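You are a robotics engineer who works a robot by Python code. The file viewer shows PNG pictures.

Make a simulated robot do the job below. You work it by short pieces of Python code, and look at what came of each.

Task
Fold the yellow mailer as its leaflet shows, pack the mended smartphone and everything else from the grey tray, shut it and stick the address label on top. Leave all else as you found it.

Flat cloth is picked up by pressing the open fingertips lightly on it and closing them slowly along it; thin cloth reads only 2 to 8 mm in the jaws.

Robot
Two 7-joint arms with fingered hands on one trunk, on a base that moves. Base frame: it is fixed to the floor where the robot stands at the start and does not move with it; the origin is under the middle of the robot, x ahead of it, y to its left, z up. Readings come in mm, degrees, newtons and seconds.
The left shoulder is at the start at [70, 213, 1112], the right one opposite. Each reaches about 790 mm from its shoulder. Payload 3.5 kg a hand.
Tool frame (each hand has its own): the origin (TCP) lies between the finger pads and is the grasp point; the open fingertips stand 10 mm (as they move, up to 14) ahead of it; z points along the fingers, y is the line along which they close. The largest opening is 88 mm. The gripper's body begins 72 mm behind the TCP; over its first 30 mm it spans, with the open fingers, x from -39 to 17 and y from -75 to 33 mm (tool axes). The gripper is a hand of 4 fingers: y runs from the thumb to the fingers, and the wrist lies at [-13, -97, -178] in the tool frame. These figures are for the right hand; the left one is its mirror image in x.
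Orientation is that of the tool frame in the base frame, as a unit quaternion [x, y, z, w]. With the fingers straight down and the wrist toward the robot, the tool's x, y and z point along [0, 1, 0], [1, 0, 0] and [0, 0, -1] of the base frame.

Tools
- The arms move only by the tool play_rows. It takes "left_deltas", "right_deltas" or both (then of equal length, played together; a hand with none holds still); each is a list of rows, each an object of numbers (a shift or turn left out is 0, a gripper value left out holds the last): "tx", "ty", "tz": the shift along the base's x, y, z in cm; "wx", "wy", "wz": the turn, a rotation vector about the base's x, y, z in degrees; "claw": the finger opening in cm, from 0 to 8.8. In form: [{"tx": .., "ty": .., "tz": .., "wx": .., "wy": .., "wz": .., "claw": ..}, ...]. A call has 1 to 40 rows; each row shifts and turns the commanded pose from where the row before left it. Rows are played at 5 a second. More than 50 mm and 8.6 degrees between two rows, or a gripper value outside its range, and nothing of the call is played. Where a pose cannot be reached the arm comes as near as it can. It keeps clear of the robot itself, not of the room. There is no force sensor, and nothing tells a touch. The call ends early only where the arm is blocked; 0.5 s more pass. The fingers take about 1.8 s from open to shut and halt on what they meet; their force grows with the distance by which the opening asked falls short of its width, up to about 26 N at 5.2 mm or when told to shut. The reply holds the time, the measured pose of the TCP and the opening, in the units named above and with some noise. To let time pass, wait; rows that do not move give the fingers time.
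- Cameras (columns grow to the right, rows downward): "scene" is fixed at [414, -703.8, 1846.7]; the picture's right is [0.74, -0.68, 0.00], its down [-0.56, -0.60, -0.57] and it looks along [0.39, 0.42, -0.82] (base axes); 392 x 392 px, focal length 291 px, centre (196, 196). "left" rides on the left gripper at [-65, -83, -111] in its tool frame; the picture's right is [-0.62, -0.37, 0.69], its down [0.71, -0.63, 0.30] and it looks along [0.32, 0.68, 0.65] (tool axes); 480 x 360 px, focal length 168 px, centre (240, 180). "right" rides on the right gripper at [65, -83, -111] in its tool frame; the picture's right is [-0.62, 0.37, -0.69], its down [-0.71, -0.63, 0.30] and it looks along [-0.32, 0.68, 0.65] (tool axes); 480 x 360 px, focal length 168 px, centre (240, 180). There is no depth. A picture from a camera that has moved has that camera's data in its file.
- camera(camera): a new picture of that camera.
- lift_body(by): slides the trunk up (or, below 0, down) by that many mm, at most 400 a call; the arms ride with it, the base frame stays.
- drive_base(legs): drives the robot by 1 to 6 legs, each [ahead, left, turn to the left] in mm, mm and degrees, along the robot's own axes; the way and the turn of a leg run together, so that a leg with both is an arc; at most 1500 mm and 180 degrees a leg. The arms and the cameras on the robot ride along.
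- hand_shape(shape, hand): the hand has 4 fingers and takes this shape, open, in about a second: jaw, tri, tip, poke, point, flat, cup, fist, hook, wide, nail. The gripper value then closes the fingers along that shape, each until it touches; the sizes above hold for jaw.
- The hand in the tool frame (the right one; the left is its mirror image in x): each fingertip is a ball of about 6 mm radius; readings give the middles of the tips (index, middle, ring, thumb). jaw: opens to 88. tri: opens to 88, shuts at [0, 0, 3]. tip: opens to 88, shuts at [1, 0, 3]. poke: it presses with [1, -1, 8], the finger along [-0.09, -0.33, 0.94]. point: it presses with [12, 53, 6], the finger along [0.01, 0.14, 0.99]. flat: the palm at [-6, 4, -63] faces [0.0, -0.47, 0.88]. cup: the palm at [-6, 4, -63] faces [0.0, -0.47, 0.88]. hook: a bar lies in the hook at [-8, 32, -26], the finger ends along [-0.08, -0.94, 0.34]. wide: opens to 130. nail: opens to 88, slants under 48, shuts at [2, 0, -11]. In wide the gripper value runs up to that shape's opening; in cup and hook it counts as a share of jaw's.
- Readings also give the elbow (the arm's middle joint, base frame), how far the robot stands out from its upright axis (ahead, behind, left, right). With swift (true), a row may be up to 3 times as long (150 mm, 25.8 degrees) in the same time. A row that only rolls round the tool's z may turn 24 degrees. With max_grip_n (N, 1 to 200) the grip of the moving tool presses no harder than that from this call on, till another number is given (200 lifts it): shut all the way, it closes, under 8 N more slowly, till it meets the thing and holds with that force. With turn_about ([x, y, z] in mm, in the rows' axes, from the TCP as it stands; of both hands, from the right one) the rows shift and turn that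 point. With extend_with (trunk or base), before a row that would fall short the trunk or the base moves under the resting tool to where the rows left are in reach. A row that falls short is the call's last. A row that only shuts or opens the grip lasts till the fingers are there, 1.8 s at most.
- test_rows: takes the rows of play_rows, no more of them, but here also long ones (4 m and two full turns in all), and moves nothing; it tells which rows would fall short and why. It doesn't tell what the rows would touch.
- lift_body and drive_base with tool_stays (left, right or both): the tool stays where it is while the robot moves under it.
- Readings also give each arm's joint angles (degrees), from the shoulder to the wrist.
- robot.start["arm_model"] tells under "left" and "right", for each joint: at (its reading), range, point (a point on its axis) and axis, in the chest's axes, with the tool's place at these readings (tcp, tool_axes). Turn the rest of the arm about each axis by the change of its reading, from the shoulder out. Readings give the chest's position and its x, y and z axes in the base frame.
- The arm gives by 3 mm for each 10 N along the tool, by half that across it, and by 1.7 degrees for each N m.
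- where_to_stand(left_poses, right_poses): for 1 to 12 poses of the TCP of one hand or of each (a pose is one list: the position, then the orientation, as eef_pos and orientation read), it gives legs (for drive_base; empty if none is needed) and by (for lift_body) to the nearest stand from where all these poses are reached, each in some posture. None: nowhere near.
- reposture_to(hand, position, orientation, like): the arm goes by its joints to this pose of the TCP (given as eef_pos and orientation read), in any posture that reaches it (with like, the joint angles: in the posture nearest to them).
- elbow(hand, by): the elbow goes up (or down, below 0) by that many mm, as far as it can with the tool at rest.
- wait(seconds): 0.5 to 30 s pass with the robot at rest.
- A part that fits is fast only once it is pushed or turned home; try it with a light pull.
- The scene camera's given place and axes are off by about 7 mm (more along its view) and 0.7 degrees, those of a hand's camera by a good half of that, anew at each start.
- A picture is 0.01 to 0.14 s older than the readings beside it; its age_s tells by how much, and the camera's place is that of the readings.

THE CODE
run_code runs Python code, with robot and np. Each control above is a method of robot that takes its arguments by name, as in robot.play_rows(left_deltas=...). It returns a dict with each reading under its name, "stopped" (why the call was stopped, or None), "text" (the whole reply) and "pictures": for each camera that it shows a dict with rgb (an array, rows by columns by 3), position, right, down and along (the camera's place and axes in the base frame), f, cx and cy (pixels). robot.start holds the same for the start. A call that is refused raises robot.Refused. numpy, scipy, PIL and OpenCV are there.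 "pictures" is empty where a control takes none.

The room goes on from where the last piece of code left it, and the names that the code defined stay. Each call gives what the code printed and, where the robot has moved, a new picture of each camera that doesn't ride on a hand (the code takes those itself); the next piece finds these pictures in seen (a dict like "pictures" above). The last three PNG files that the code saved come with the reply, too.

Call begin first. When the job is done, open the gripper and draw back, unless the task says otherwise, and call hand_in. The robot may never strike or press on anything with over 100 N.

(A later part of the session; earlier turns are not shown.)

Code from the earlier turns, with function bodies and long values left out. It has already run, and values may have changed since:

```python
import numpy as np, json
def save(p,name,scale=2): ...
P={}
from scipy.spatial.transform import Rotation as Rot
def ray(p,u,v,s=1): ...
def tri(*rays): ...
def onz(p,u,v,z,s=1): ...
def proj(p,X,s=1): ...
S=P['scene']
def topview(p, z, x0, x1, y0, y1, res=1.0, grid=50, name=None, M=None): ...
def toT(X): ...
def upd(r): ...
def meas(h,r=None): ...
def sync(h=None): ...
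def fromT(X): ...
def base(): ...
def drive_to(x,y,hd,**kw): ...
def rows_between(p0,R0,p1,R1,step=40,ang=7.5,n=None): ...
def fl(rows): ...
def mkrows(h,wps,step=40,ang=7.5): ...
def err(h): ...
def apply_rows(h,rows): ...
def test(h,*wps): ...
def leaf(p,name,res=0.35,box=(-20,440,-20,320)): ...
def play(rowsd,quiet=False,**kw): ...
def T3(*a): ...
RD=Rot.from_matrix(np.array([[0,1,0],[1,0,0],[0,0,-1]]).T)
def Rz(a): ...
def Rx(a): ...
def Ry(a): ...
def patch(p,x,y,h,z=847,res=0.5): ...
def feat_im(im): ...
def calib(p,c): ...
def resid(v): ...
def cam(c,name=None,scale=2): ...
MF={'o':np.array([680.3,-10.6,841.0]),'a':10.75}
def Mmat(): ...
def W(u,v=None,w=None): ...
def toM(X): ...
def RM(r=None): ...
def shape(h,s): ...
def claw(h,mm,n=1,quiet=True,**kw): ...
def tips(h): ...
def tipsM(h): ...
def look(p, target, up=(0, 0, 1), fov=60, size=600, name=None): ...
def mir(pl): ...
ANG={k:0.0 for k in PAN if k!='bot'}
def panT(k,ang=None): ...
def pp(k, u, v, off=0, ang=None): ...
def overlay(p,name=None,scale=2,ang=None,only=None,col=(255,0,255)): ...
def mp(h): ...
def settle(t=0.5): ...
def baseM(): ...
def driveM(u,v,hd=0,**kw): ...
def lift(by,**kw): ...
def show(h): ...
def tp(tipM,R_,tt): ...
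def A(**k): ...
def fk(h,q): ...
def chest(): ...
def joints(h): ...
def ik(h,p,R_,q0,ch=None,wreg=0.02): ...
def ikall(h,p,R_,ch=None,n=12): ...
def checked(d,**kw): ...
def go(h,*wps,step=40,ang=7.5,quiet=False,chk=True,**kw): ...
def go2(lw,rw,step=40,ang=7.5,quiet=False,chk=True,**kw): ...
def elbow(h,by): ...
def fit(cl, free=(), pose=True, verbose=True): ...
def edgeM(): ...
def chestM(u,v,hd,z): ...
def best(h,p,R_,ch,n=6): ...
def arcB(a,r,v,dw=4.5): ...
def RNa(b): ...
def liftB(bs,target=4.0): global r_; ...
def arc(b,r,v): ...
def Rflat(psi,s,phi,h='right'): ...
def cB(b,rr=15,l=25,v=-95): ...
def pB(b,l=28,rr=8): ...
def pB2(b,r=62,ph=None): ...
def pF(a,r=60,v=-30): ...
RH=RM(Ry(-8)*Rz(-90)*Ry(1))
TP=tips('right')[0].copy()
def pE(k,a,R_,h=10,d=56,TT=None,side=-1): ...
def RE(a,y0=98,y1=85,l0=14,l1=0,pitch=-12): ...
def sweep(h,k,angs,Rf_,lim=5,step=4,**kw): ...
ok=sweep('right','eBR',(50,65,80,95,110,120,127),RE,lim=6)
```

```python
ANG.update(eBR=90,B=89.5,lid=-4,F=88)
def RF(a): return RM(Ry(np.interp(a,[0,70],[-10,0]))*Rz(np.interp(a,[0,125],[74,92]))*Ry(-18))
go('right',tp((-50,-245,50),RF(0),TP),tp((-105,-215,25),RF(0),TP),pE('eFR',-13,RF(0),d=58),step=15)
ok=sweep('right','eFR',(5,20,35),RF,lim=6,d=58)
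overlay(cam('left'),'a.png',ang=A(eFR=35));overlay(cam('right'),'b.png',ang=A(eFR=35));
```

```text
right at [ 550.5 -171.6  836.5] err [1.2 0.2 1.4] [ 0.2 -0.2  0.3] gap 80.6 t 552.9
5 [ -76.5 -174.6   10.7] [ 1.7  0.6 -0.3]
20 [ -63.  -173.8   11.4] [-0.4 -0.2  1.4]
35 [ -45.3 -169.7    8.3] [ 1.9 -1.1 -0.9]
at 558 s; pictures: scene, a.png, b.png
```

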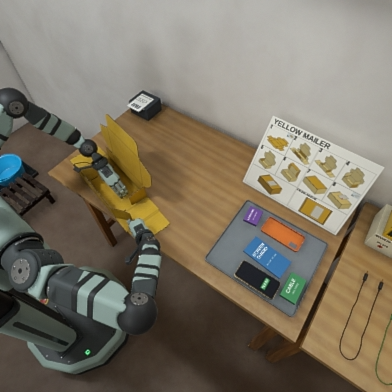

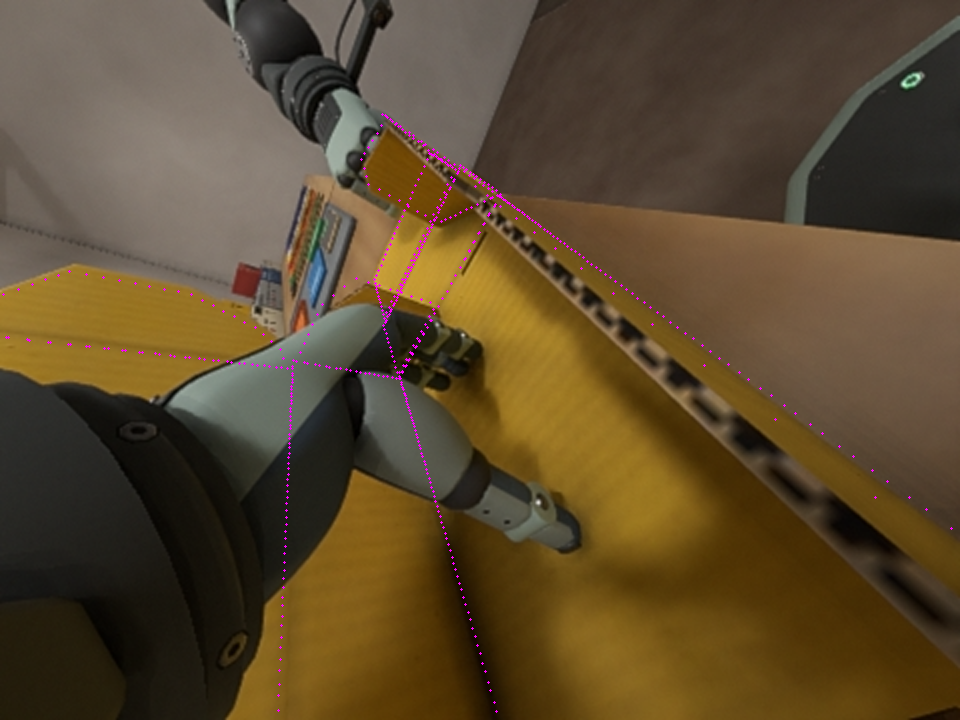

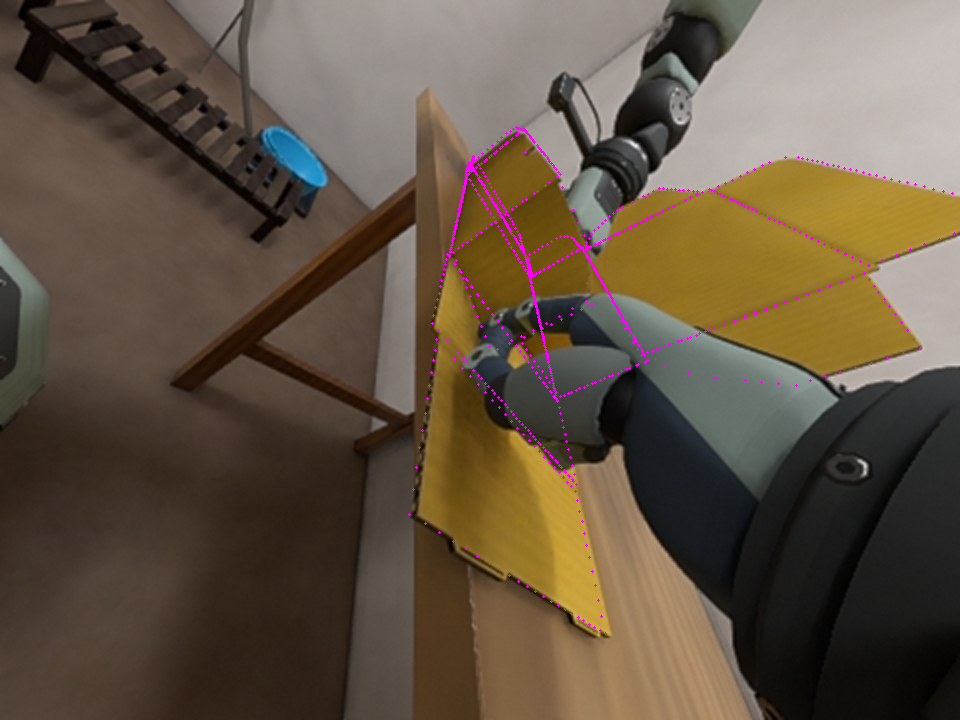

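```python
ok=sweep('right','eFR',(50,65,80,95,110,120,127),RF,lim=6,d=58)
overlay(cam('left'),'a.png',ang=A(eFR=125))
if ok:
    go('right',*[pE('eFR',a,RF(a),d=58) for a in (105,85,65)],step=6,quiet=True)
    go('right',tp((-10,-215,50),RF(100),TP),(W(-10,-290,90),RM(Rz(75))),step=20,quiet=True)
ANG['eFR']=90
overlay(cam('left'),'b.png');overlay(cam('right'),'c.png');
```

```text
50 [ -34.2 -159.3   12.8] [1.7 0.1 0.8]
65 [ -25.5 -147.2   12.1] [0.9 0.3 1.7]
80 [ -18.9 -133.3   11.4] [0.9 0.4 0.8]
95 [ -15.8 -118.8   12.3] [1.8 0.8 1.4]
110 [ -18.1 -102.8   11.9] [ 1.7 -0.1  0.8]
120 [-19.3 -93.9  11.9] [2.  0.4 1.4]
127 [-22.1 -87.   12.4] [2.5 1.  2. ]
at 572 s; pictures: scene, a.png, b.png, c.png
```

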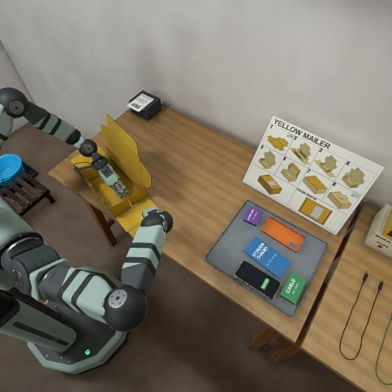

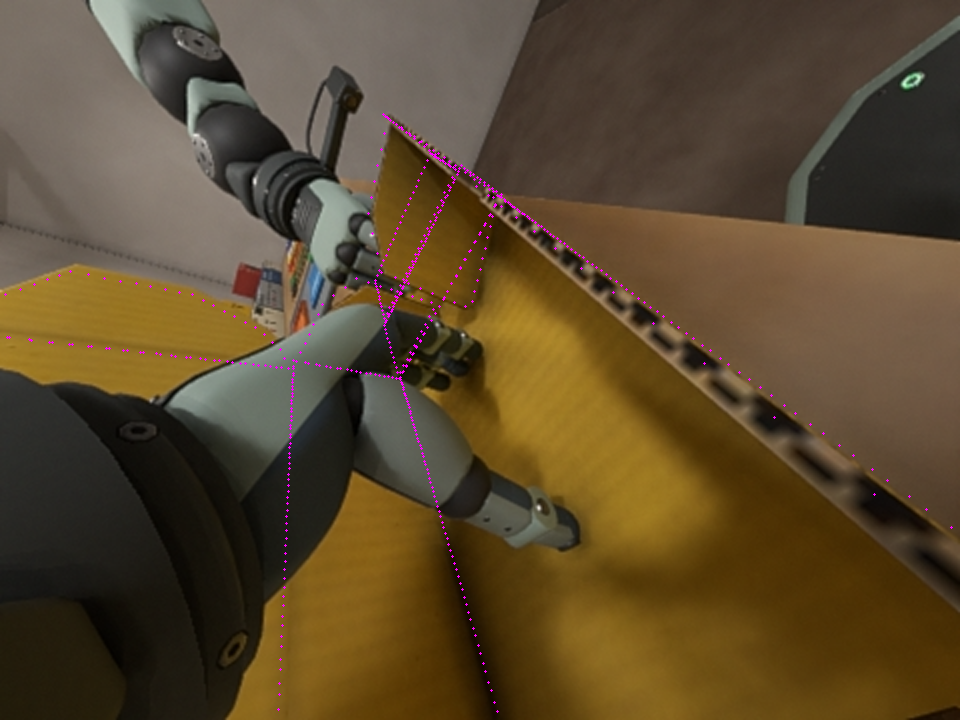

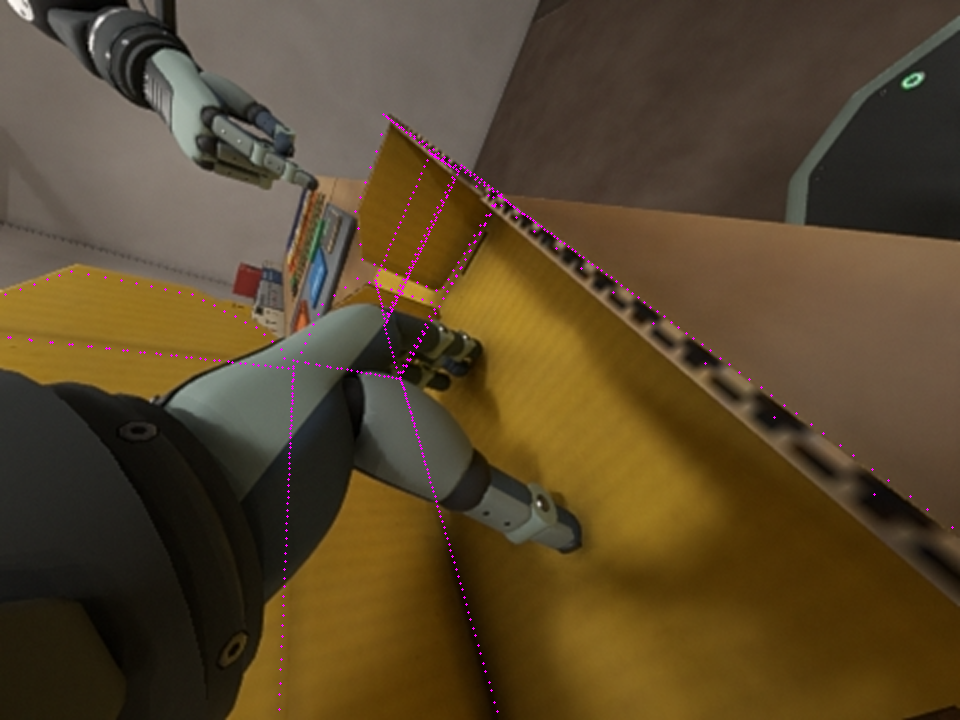

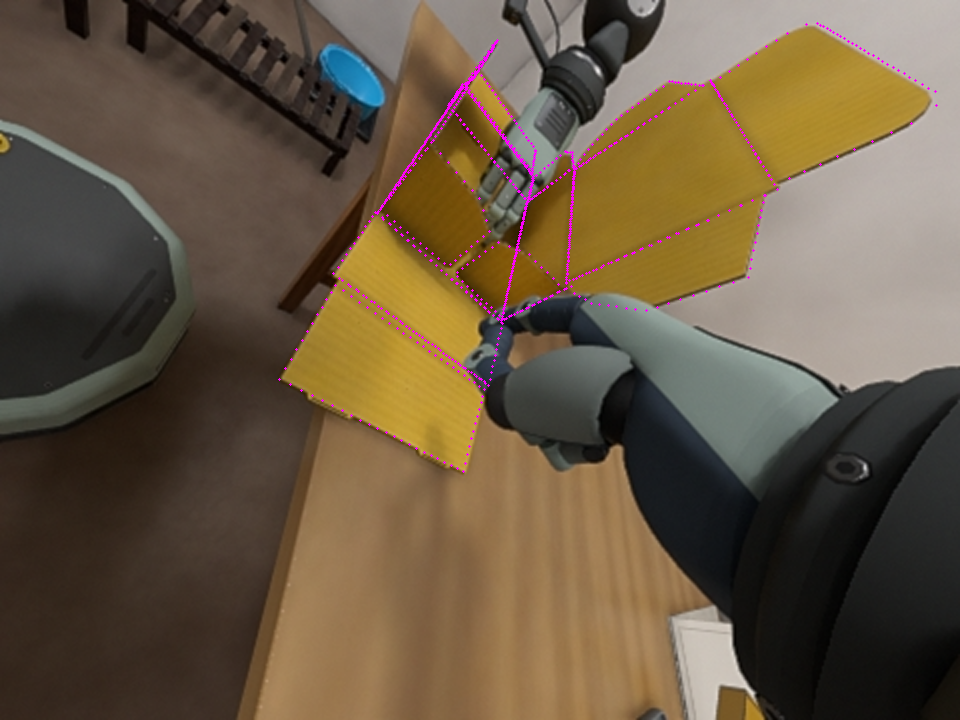

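```python
print([toM(onz(S,*uv,0,3)).round(0) for uv in [(160,605),(115,520),(0,700)]])
go('left',(W(-6,0,30),None),step=8,quiet=True)
go2([(W(-25,10,140),None),(W(-70,120,150),RM(Rz(-60)))],[(W(-40,-270,150),RM(Rz(70)))],step=25)
driveM(-455,90,-8);settle(1);sync();show('left');show('right')
shape('left','point');shape('right','jaw');claw('right',88);settle()
print(tips('left'),tips('right'))
overlay(cam('left'),'b.png');overlay(cam('right'),'c.png');
```

```text
[array([-220.,  886., -841.]), array([-187., 1227., -841.]), array([-626.,  883., -841.])]
left at [582.7 169.3 990.2] err [ 0.5 -2.  -0.8] [-0.2 -0.1 -0.1] gap 87.7 t 576.6
right at [ 604.7 -220.   991.6] err [ 1.2 -0.7  0.6] [-0.1 -0.3 -0. ] gap 0.0 t 576.6
base [196.6 149.4  -9.8] None
baseM (array([-455. ,   89.7]), np.float64(-8.524772061269404))
left tcpM [-29.7 183.1 150. ] cmdM [-29.7 183.1 150. ] tipsM [[-23.0, 133.2, 147.7], [-9.5, 136.3, 147.1], [4.0, 140.4, 150.4], [-40.7, 232.7, 149.9]]
right tcpM [-112.6 -198.8  150.7] cmdM [-112.6 -198.8  150.7] tipsM [[-90.7, -148.9, 150.8], [-109.7, -208.0, 198.2], [-100.3, -218.0, 204.0], [-109.2, -168.5, 172.7]]
[[-11.6  52.5   0.4]
 [  8.8  -6.2 -47.2]
 [ 20.8  -8.5 -53.1]
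 [-15.2  26.1 -22.9]] [[  4.8  48.1   2.3]
 [ -9.3  50.    2.4]
 [-23.3  49.9   0. ]
 [ -0.2 -50.1   1.4]]
at 585 s; pictures: scene, b.png, c.png
```

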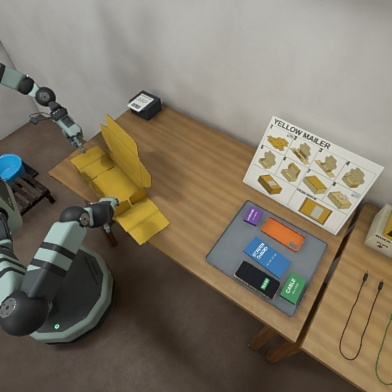

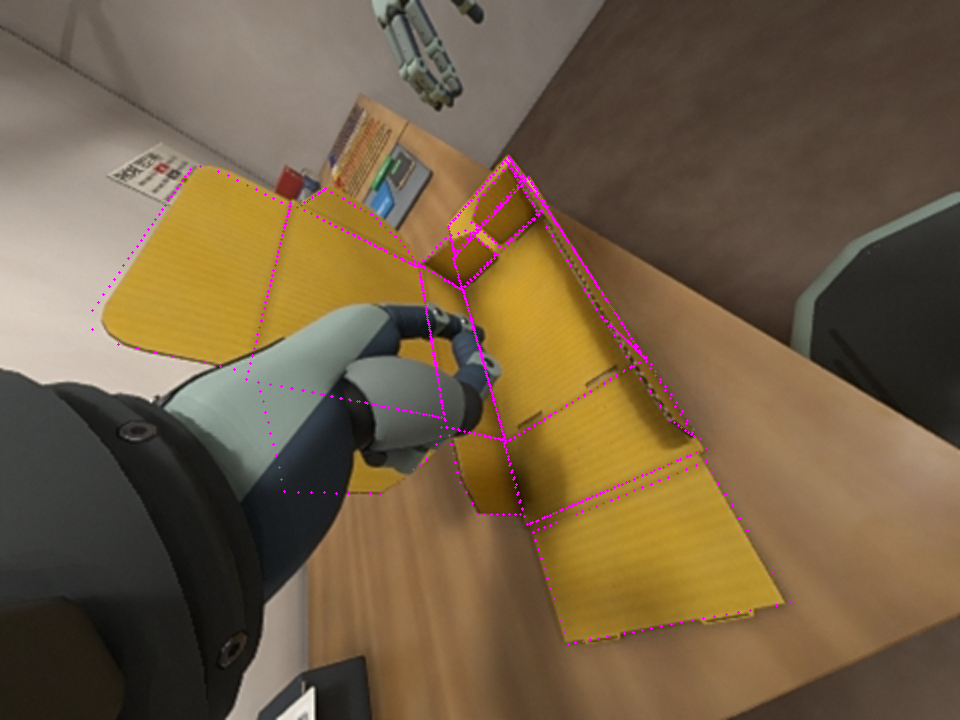

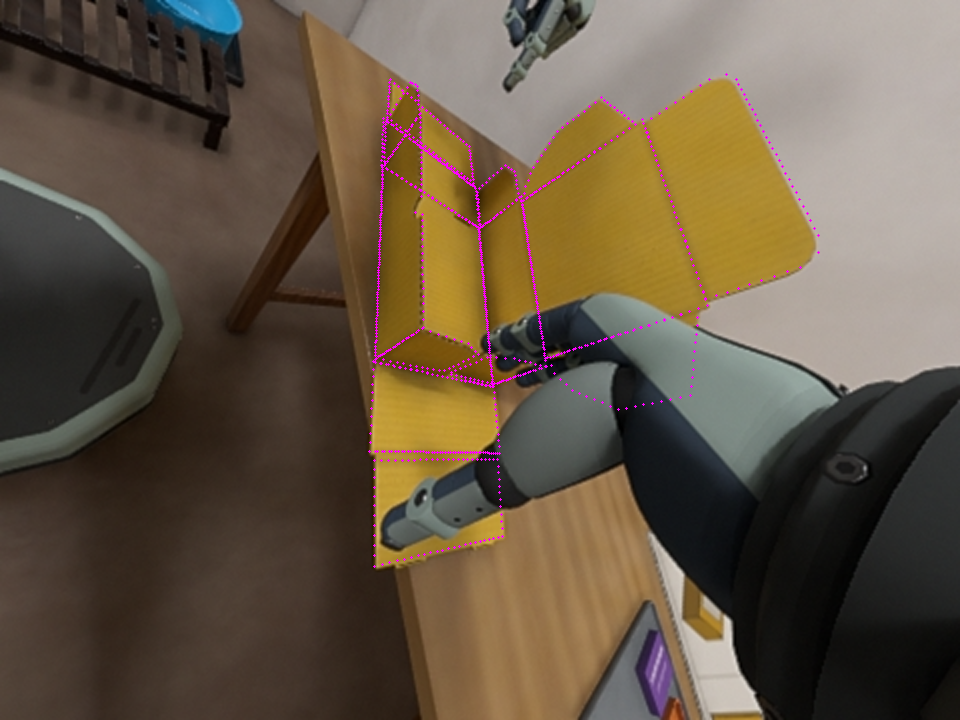

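```python
def MIR(R_):
    rel=Rz(-MF['a'])*R_*RD.inv();v=rel.as_rotvec();return RM(Rot.from_rotvec([-v[0],v[1],-v[2]]))
TPL=tips('left')[0].copy()
RHr=MIR(RH)
go2([tp((40,245,110),MIR(RE(0)),TPL)],[(W(-15,-10,135),RHr)],step=25,quiet=True)
go('right',(W(-3,0,25),RHr),step=20,quiet=True)
go('right',(W(-3,0,2),None),step=5);show('right')
REl=lambda a:MIR(RE(a));RFl=lambda a:MIR(RF(a))
go('left',tp((60,245,45),REl(0),TPL),tp((103,212,25),REl(0),TPL),pE('eBL',-13,REl(0),TT=TPL,side=1),step=15)
ok=sweep('left','eBL',(5,15,25,35),REl,lim=6,step=3,TT=TPL,side=1)
overlay(cam('left'),'a.png',ang=A(eBL=35));overlay(cam('right'),'b.png',ang=A(eBL=35));
```

```text
right at [646.7  51.4 850.8] err [0.2 1.6 7.8] [ 1.4 -0.7  0.2] gap 86.5 t 590.7
right tcpM [-2.8  1.6  9.8] cmdM [-3.  0.  2.] tipsM [[-7.3, 49.7, 7.2], [6.8, 50.2, 8.4], [20.2, 51.5, 13.7], [-2.4, -48.5, 8.1]]
left at [764.8 265.7 837.4] err [-0.6 -0.4  0.1] [-0.1  0.   0.5] gap 80.6 t 593.9
5 [ 77.5 172.5  11.8] [-1.6 -0.5  0.5]
15 [ 68.1 171.5  11.6] [ 0.  -0.1  0.2]
25 [ 58.1 168.8  12.6] [-0.7 -1.7  1. ]
35 [ 49.1 166.2  13.7] [-0.7 -0.5  1.6]
at 600 s; pictures: scene, a.png, b.png
```

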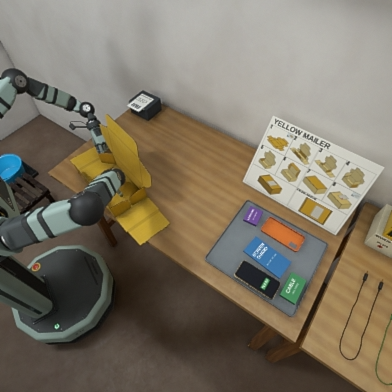

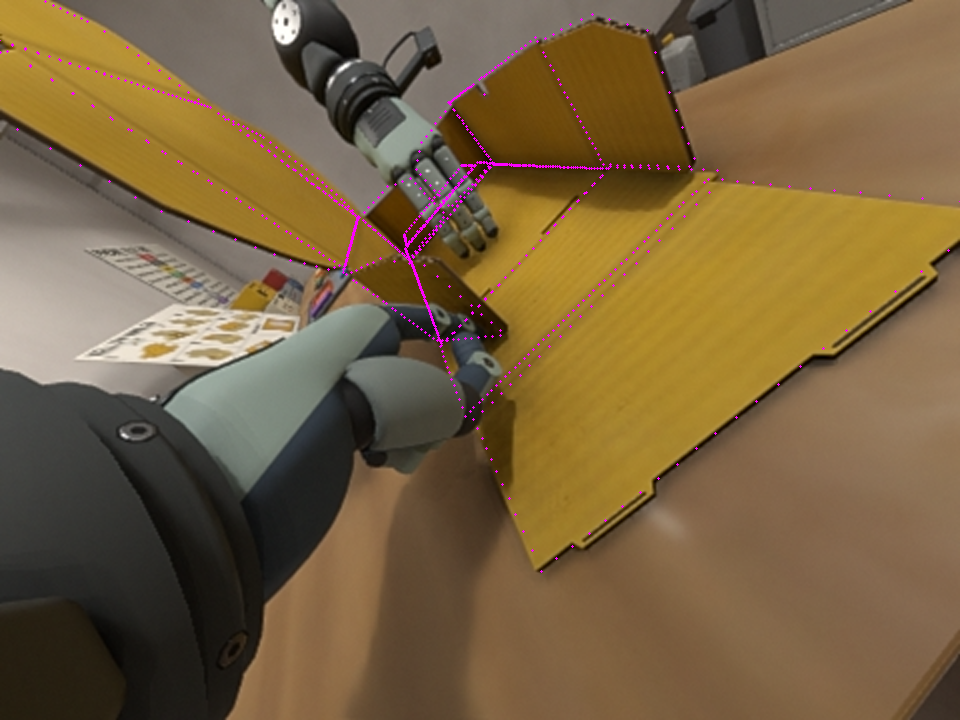

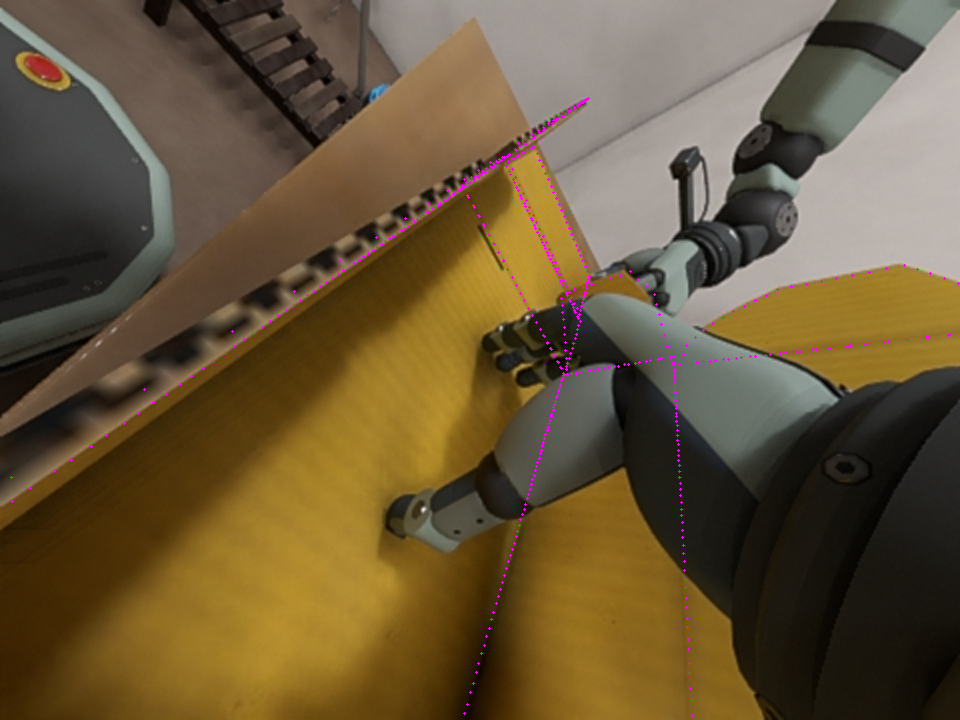

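```python
kw=dict(TT=TPL,side=1)
ok=sweep('left','eBL',(50,65,80,95,110,120,126),REl,lim=6,**kw)
assert ok
go('left',*[pE('eBL',a,REl(a),**kw) for a in (105,85,65)],step=6,quiet=True)
go('left',tp((20,215,40),REl(100),TPL),step=20,quiet=True)
ANG['eBL']=90;overlay(cam('left'),'a.png')
go('left',tp((-50,245,50),RFl(0),TPL),tp((-105,215,25),RFl(0),TPL),pE('eFL',-13,RFl(0),d=58,**kw),step=15)
ok=sweep('left','eFL',(5,20,35),RFl,lim=6,d=58,**kw)
overlay(cam('right'),'b.png',ang=A(eFL=35));
```

```text
50 [ 35.9 156.9  13.2] [-2.  -1.1  1. ]
65 [ 27.7 146.2  13.3] [-1.  -0.3  1.1]
80 [ 22.2 131.1  13.5] [-0.8 -0.6  1.3]
95 [ 19.8 120.   12.5] [-0.4  0.7  0.9]
110 [ 21.2 101.9  12.3] [-0.4  0.1  1. ]
120 [24.4 96.2 13.2] [-1.1 -0.   2.3]
126 [25.8 88.  12.1] [-0.9 -0.5  0.1]
left at [559.  274.2 836.2] err [ 0.1 -0.5  0.3] [-0.1  0.3 -0.1] gap 0.0 t 619.6
5 [-76.8 174.9  11.6] [ 0.2 -1.5  0.7]
20 [-65.5 173.   12.5] [-2.3 -1.   0.4]
35 [-49.3 169.2  12.1] [-0.6 -0.4  0.6]
at 624 s; pictures: scene, a.png, b.png
```

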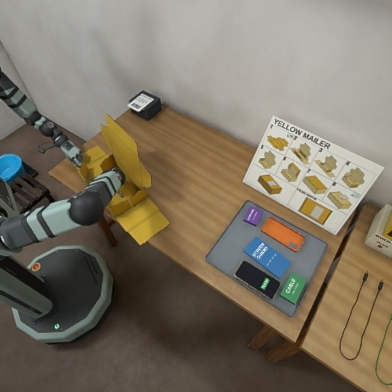

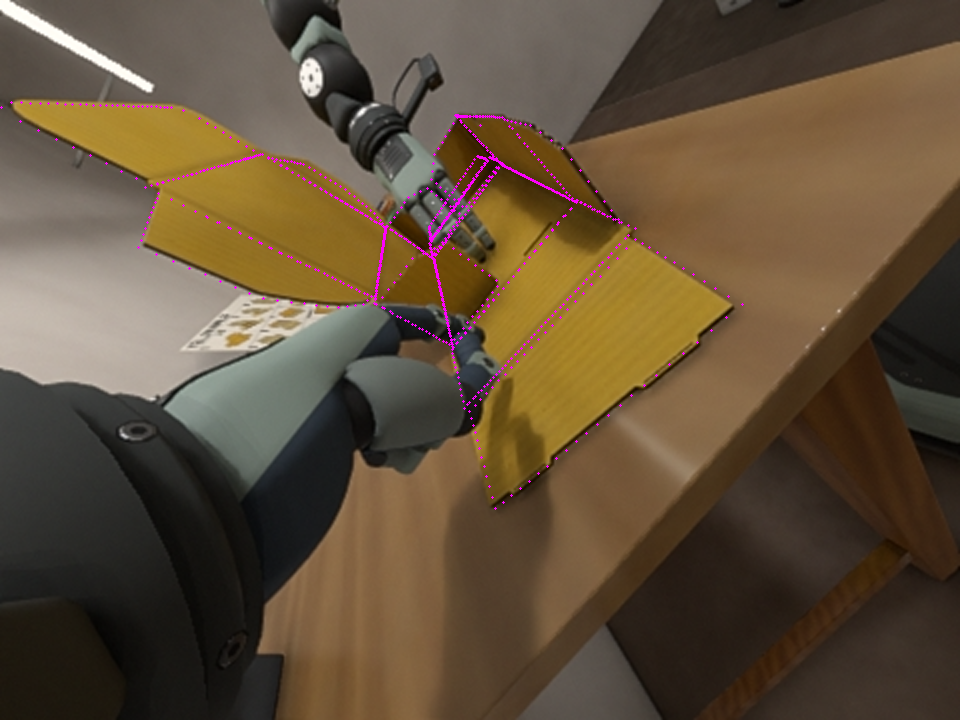

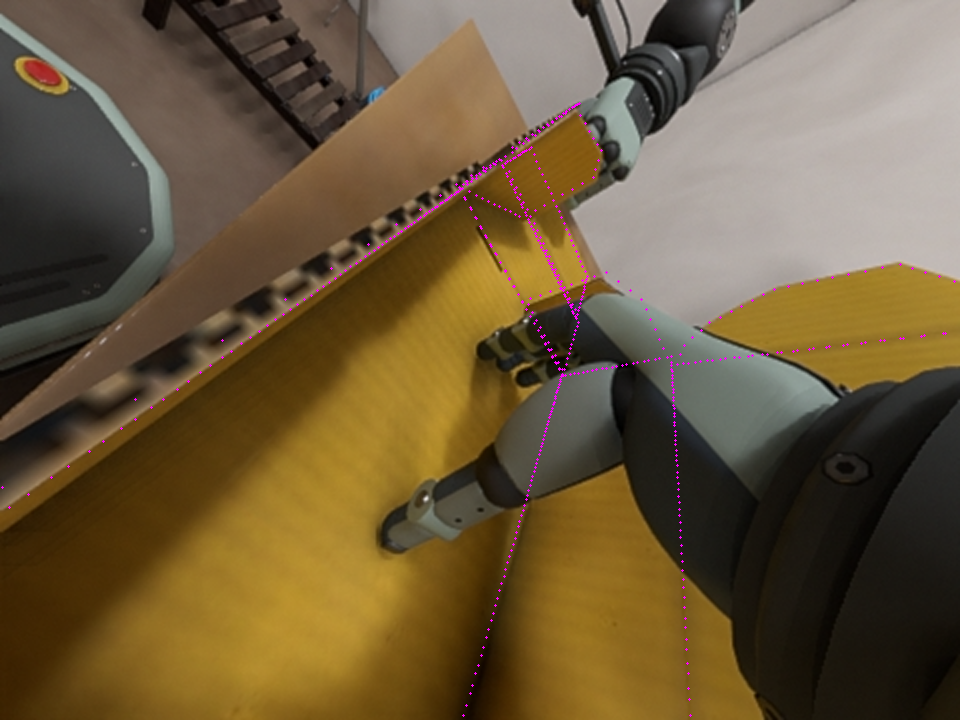

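```python
ok=sweep('left','eFL',(50,65,80,95,110,120,126),RFl,lim=6,d=58,**kw)
assert ok
go('left',*[pE('eFL',a,RFl(a),d=58,**kw) for a in (105,85,65)],step=6,quiet=True)
go('left',tp((-10,215,50),RFl(100),TPL),(W(-10,250,110),RM(Rz(-75))),step=20,quiet=True)
ANG['eFL']=90
overlay(cam('left'),'a.png');overlay(cam('right'),'b.png');
```

```text
50 [-36.2 158.7  11.3] [-0.4  0.2  0. ]
65 [-27.7 148.6  12.1] [-0.5  0.8  1.4]
80 [-20.  133.   10.6] [-0.2 -1.1 -0.5]
95 [-18.5 117.2  12.1] [-0.4 -0.8  0.6]
110 [-18.6 102.7  11.7] [ 0.1 -0.8  0.3]
120 [-22.   93.3  10.9] [ 0.  -1.3  0.2]
126 [-25.9  86.5  12.2] [ 0.4 -1.3  0.4]
at 638 s; pictures: scene, a.png, b.png
```

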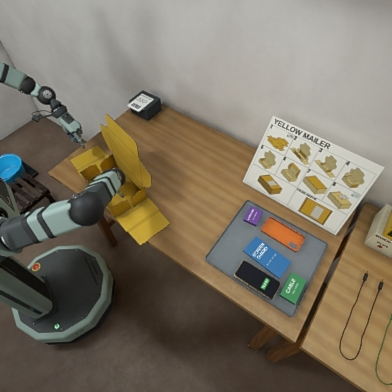

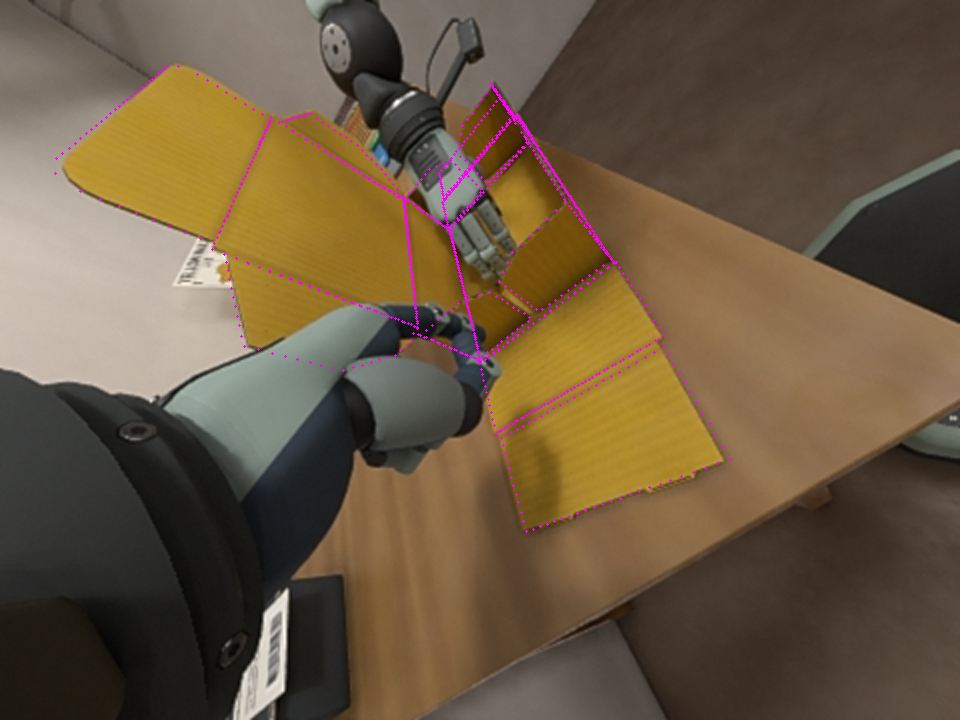

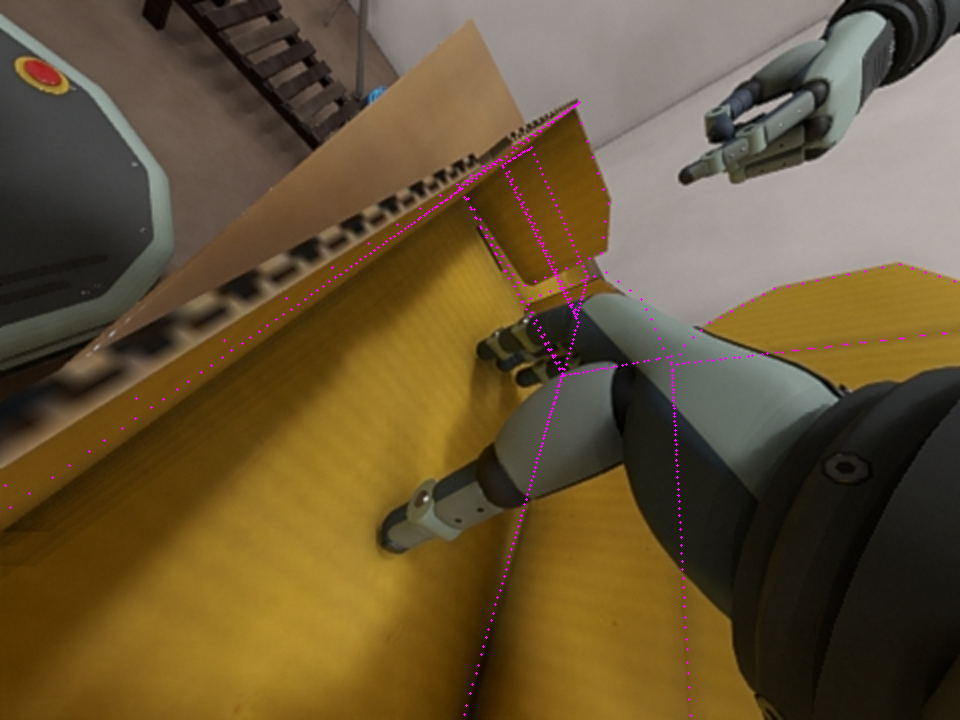

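```python
ANG.update(F=86,eFL=89,eBL=89)
shape('left','nail');claw('left',48);print(tips('left'));TNL=tips('left')[0].copy()
RN=RM(Ry(10))
go('left',tp((60,250,90),RM(Rz(-20)*Ry(5)),TNL),tp((92,225,40),RN,TNL),step=20,quiet=True)
go('left',tp((90,225,12),RN,TNL),step=8);bias=err('left')[0]
go('left',tp((89,225,4),RN,TNL),step=3,quiet=True);print(tipsM('left')[0],err('left')[0])
overlay(cam('left'),'a.png')
```

```text
[[ -1.1  30.2 -10.8]
 [  7.7  -2.8 -40.2]
 [ 21.2  -5.4 -45.2]
 [  0.2 -30.2 -10.9]]
left at [712.4 275.2 848.3] err [-0.5  0.7  0.7] [-0.1  0.2 -0. ] gap 48.6 t 644.5
[ 89.5 224.1   5.6] [ 0.5 -0.9  1.7]
at 646 s; pictures: scene, a.png
```

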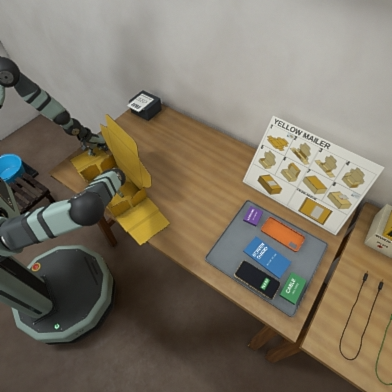

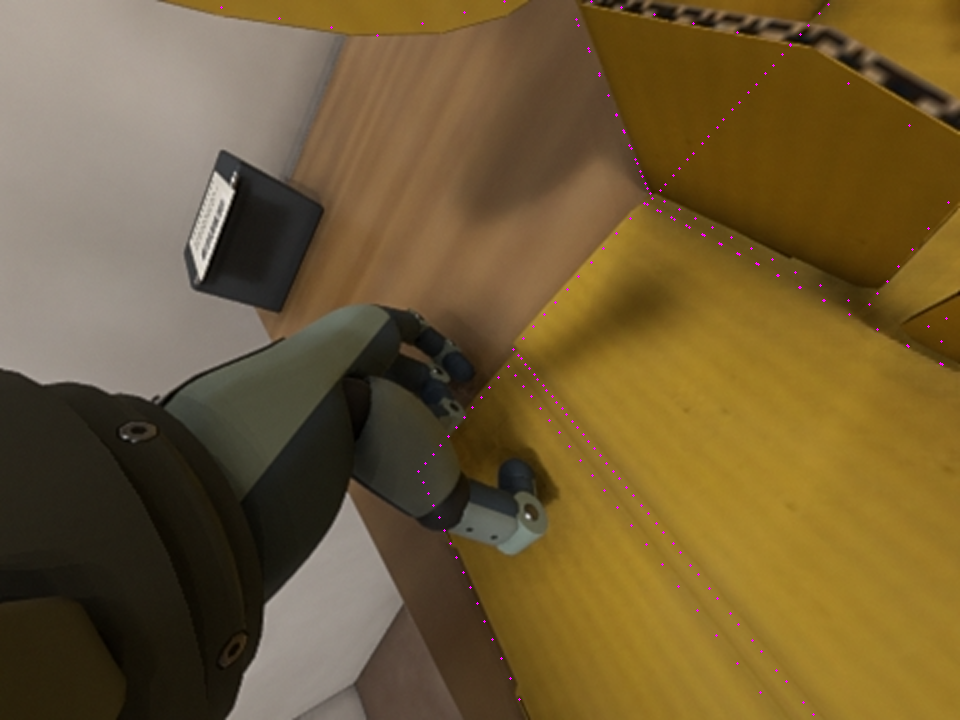

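```python
go('left',tp((81,225,3.5),RN,TNL),step=2.5,quiet=True)
go('left',tp((74.5,225,3.5),RN,TNL),step=1.5,quiet=True);print(tipsM('left')[0],err('left')[0])
uc=74.0
def arcS(b,r,u,side=1,off=3.5): return np.array([u,side*(119+r*np.cos(np.radians(b))-off*np.sin(np.radians(b))),r*np.sin(np.radians(b))+off*np.cos(np.radians(b))])
def liftS(bs,target=3.0):
    global uc
    for b in bs:
        c=arcS(b,106,uc)
        go('left',tp(c,RM(Rx(b*0.25)*Ry(10+min(b,25)*0.6)),TNL),step=3.5,quiet=True)
        t=tipsM('left')[0];e=t[0]-c[0];print(b,round(uc,1),t,round(e,1))
        uc-=np.clip(0.6*(target-e),-0.5,1.2)
liftS([3,7,12,20])
overlay(cam('left'),'a.png',ang=A(SL=20));overlay(cam('right'),'b.png',ang=A(SL=20));
```

```text
[ 78.9 224.3   7.3] [ 2.2 -1.9  3.7]
3 74.0 [ 75.3 224.7   9.7] 1.3
7 73.0 [ 74.5 222.9  17. ] 1.5
12 72.1 [ 74.2 222.7  26.5] 2.1
20 71.5 [ 70.5 217.8  43.1] -1.0
at 653 s; pictures: scene, a.png, b.png
```

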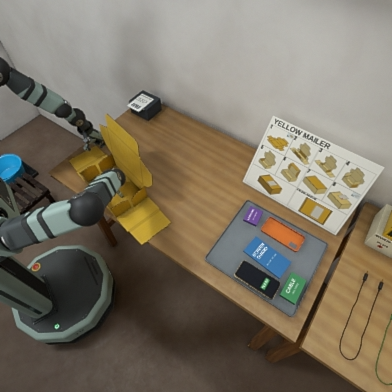

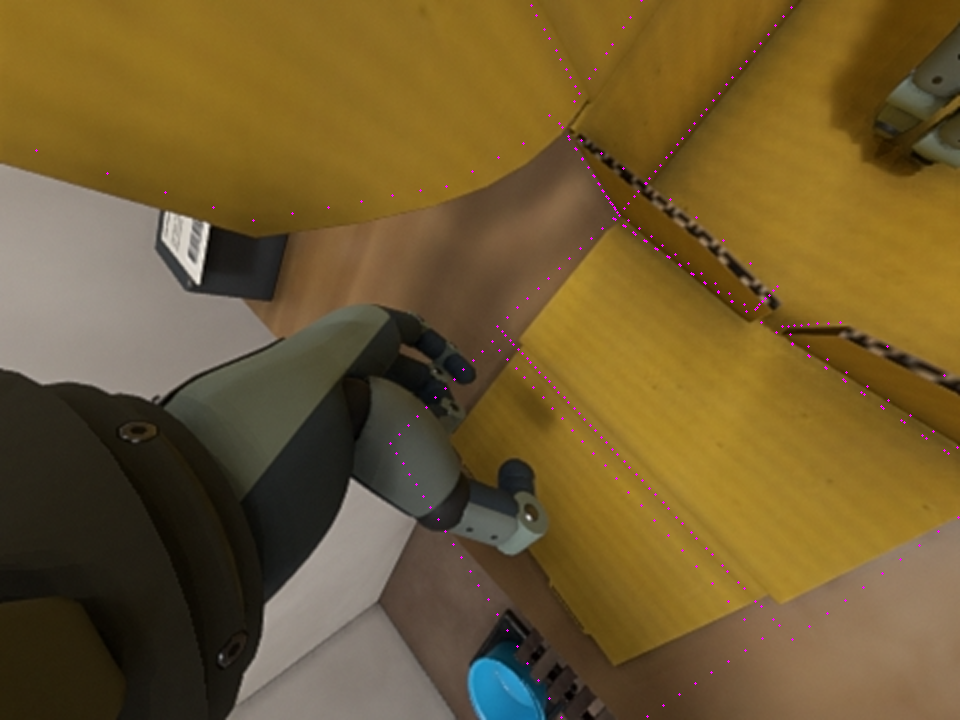

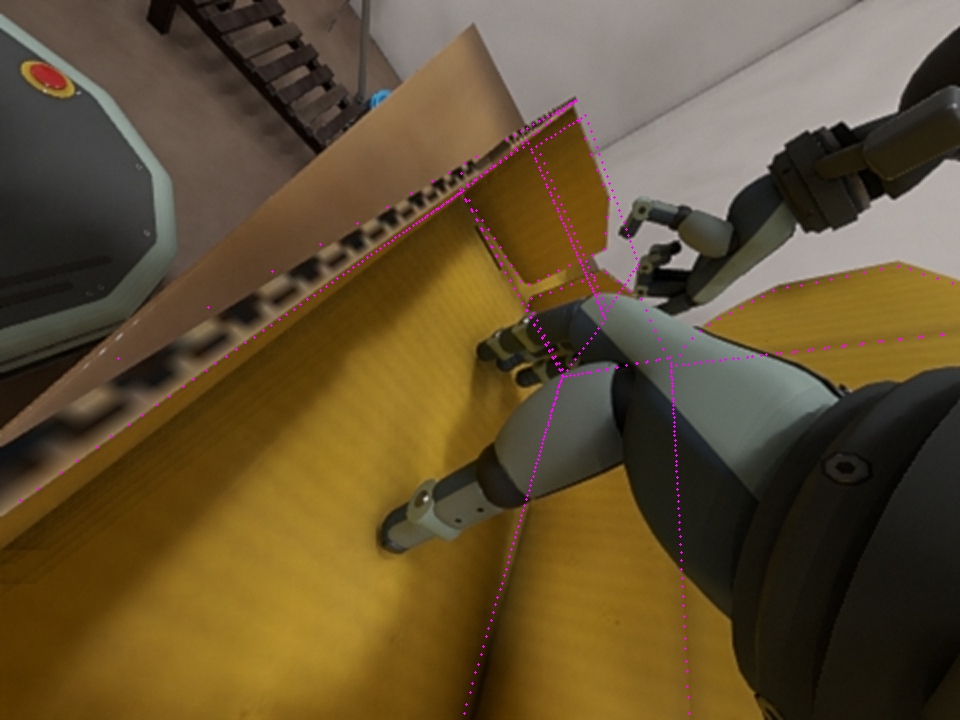

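```python
go('left',tp((60,260,110),RM(Rz(-20)),TNL),(W(-60,260,150),RM(Rz(-60))),step=25,quiet=True)
go('right',(W(-6,0,30),None),step=8,quiet=True)
go('right',(W(-25,-10,140),None),(W(-70,-120,150),RM(Rz(60))),step=25,quiet=True)
driveM(-460,-70,6);settle(1);sync();show('left');show('right')
shape('left','jaw');claw('left',88);shape('right','flat');settle(1)
overlay(cam('left'),'b.png');overlay(cam('right'),'c.png');
```

```text
base [185.3 -10.9   4.7] None
baseM (array([-462.7,  -71.1]), np.float64(5.975227938730597))
left tcpM [-116.   189.2  148. ] cmdM [-116.   189.2  148. ] tipsM [[-95.0, 167.2, 159.3], [-112.4, 196.5, 188.2], [-104.6, 207.8, 193.2], [-136.9, 211.0, 159.0]]
right tcpM [ -35.6 -181.2  151.4] cmdM [ -35.6 -181.2  151.4] tipsM [[-27.1, -131.7, 148.5], [-13.5, -136.6, 148.5], [0.4, -139.5, 151.3], [-49.2, -230.4, 150.2]]
at 669 s; pictures: scene, b.png, c.png
```

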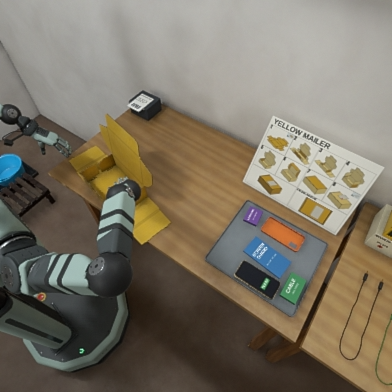

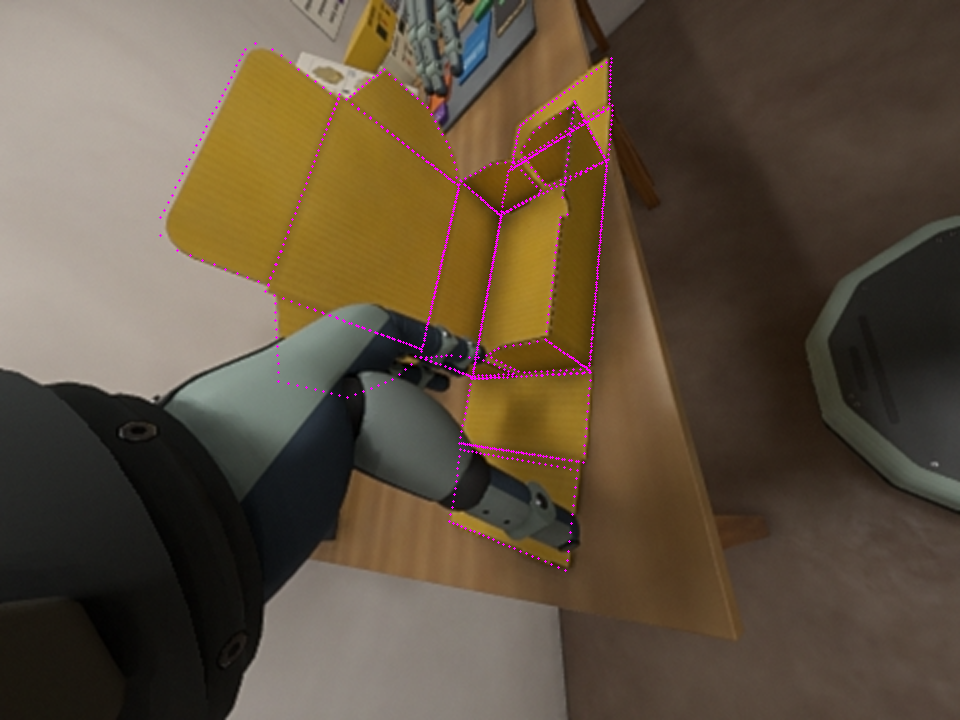

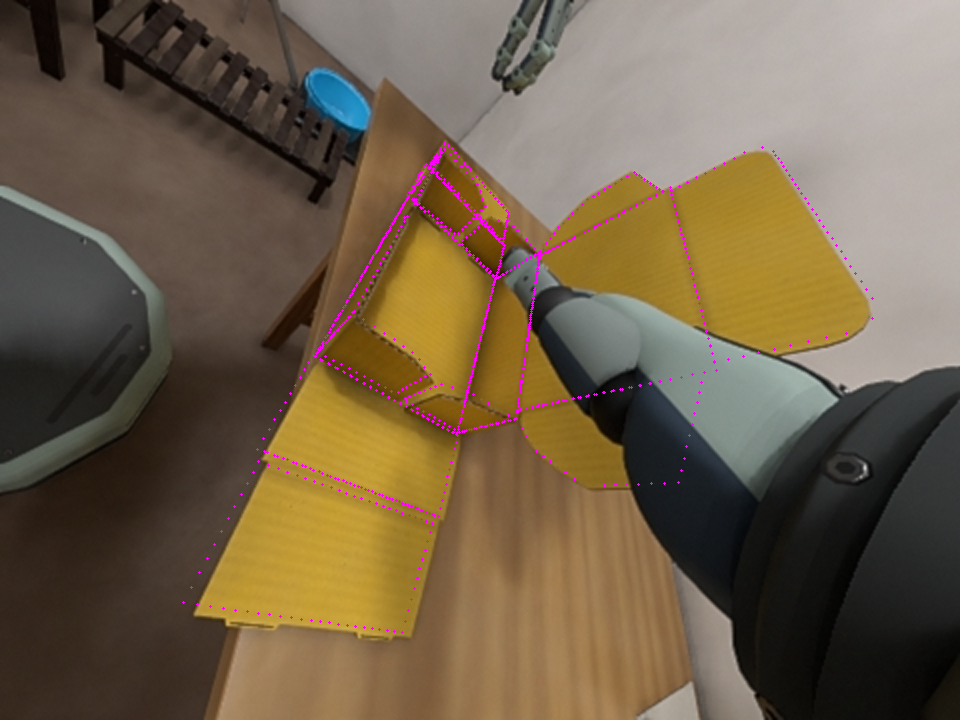

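```python
p=P['left'];q=P['right']
fit([(q,194,613,2,'IR',-70.5,-278),(q,411,637,2,'IR',71,-278),(q,445,519,2,'SR',78,-196),(q,358,315,2,'F',-153,-116.5),(q,459,432,2,'bot',77,-118),(q,672,188,2,'lid',302.5,108),(q,520,413,2,'lid',156,-109),(p,571,568,2,'IL',-70.5,278),(p,585,462,2,'SL',-77.5,196),(p,548,339,2,'F',-153,116.5),(p,608,59,2,'IR',-70.5,-278)],['F','B','lid'])
print(toM(onz(q,240,628,841,2)),toM(onz(q,222,718,841,2)),edgeM())
TF=tips('right')[1].copy();print(tips('right'))
RH=RM(Ry(-8)*Rz(-90)*Ry(1))
Rs=RM(Rz(70)*Ry(-12))
go2([(W(-15,35,130),RH)],[tp((-50,-250,110),Rs,TF)],step=25,quiet=True)
go('left',(W(-3,35,25),RH),step=20,quiet=True)
go('left',(W(-3,35,2),None),step=5);show('left')
test('right',tp((-75,-320,40),Rs,TF),tp((-75,-320,-25),Rs,TF),tp((-57,-262,-25),Rs,TF))
```

```text
MF {'o': array([651. ,  48.4, 841. ]), 'a': np.float64(-0.26992749459642046)} {'F': 85.4, 'B': 90.3, 'lid': -5.8} res px [-0.  -1.2 -1.  -1.7 -1.2 -0.5 -0.8  1.1  0.6  1.8 -0.8  0.3  0.5 -0.5 -0.5  0.1  0.3 -1.4 -0.4 -1.5 -0.8  1.1]
[ -44.3 -283.6    0. ] [ -33.4 -319.9    0. ] [[-166.0, 263.0], [-100.0, -30.0], [-34.0, -323.0]]
[[  9.   78.6 -18. ]
 [ -8.9  88.8 -17. ]
 [-28.2  82.1 -19.6]
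 [ 33.8  47.2 -40.8]]
left at [646.9  82.6 850.5] err [-1.3 -0.8  7.5] [-0.8 -0.3 -0.3] gap 86.3 t 674.5
left tcpM [-4.3 34.2  9.5] cmdM [-3. 35.  2.] tipsM [[-9.0, -12.2, 5.5], [5.0, -16.3, 7.2], [17.9, -15.9, 12.7], [-4.3, 84.0, 9.1]]
7 every row is in reach
right fingertips at the last pose, as now bent (base frame): [[571.0, -216.0, 815.0], [593.0, -213.0, 817.0], [608.0, -227.0, 818.0], [536.0, -241.0, 830.0]]
at 674 s; pictures: scene
```

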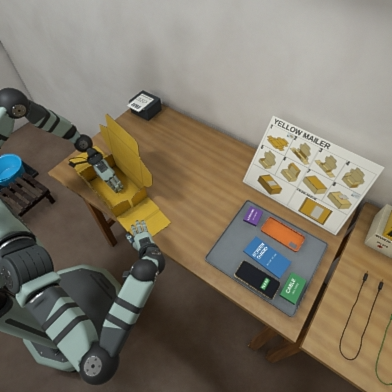

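```python
TR=tips('right')[2].copy()
go('right',tp((-70,-325,50),Rs,TR),tp((-70,-325,-24),Rs,TR),step=20,quiet=True)
go('right',tp((-61,-266,-24),Rs,TR),step=10);show('right')
go('right',tp((-61,-264,0),Rs,TR),tp((-59,-260,20),Rs,TR),step=4);show('right')
overlay(cam('right'),'a.png',ang=A(SR=11));overlay(cam('left'),'b.png',ang=A(SR=11));
```

```text
right at [ 533.6 -278.5  781.8] err [-2.3  0.5  1. ] [-0.1  0.2  0.2] gap 0.1 t 678.6
right tcpM [-115.9 -327.5  -59.2] cmdM [-113.6 -328.   -60.2] tipsM [[-99.6, -252.9, -21.5], [-79.3, -252.0, -24.3], [-63.5, -265.2, -23.2], [-134.8, -280.5, -9.5]]
right at [ 537.3 -272.6  825.3] err [-0.6  0.4  0.5] [-0.1  0.1  0.4] gap 0.1 t 681.8
right tcpM [-112.2 -321.6  -15.7] cmdM [-111.6 -322.   -16.2] tipsM [[-96.0, -247.2, 21.3], [-75.8, -246.0, 19.2], [-59.8, -257.3, 29.2], [-131.3, -274.6, 34.0]]
at 682 s; pictures: scene, a.png, b.png
```

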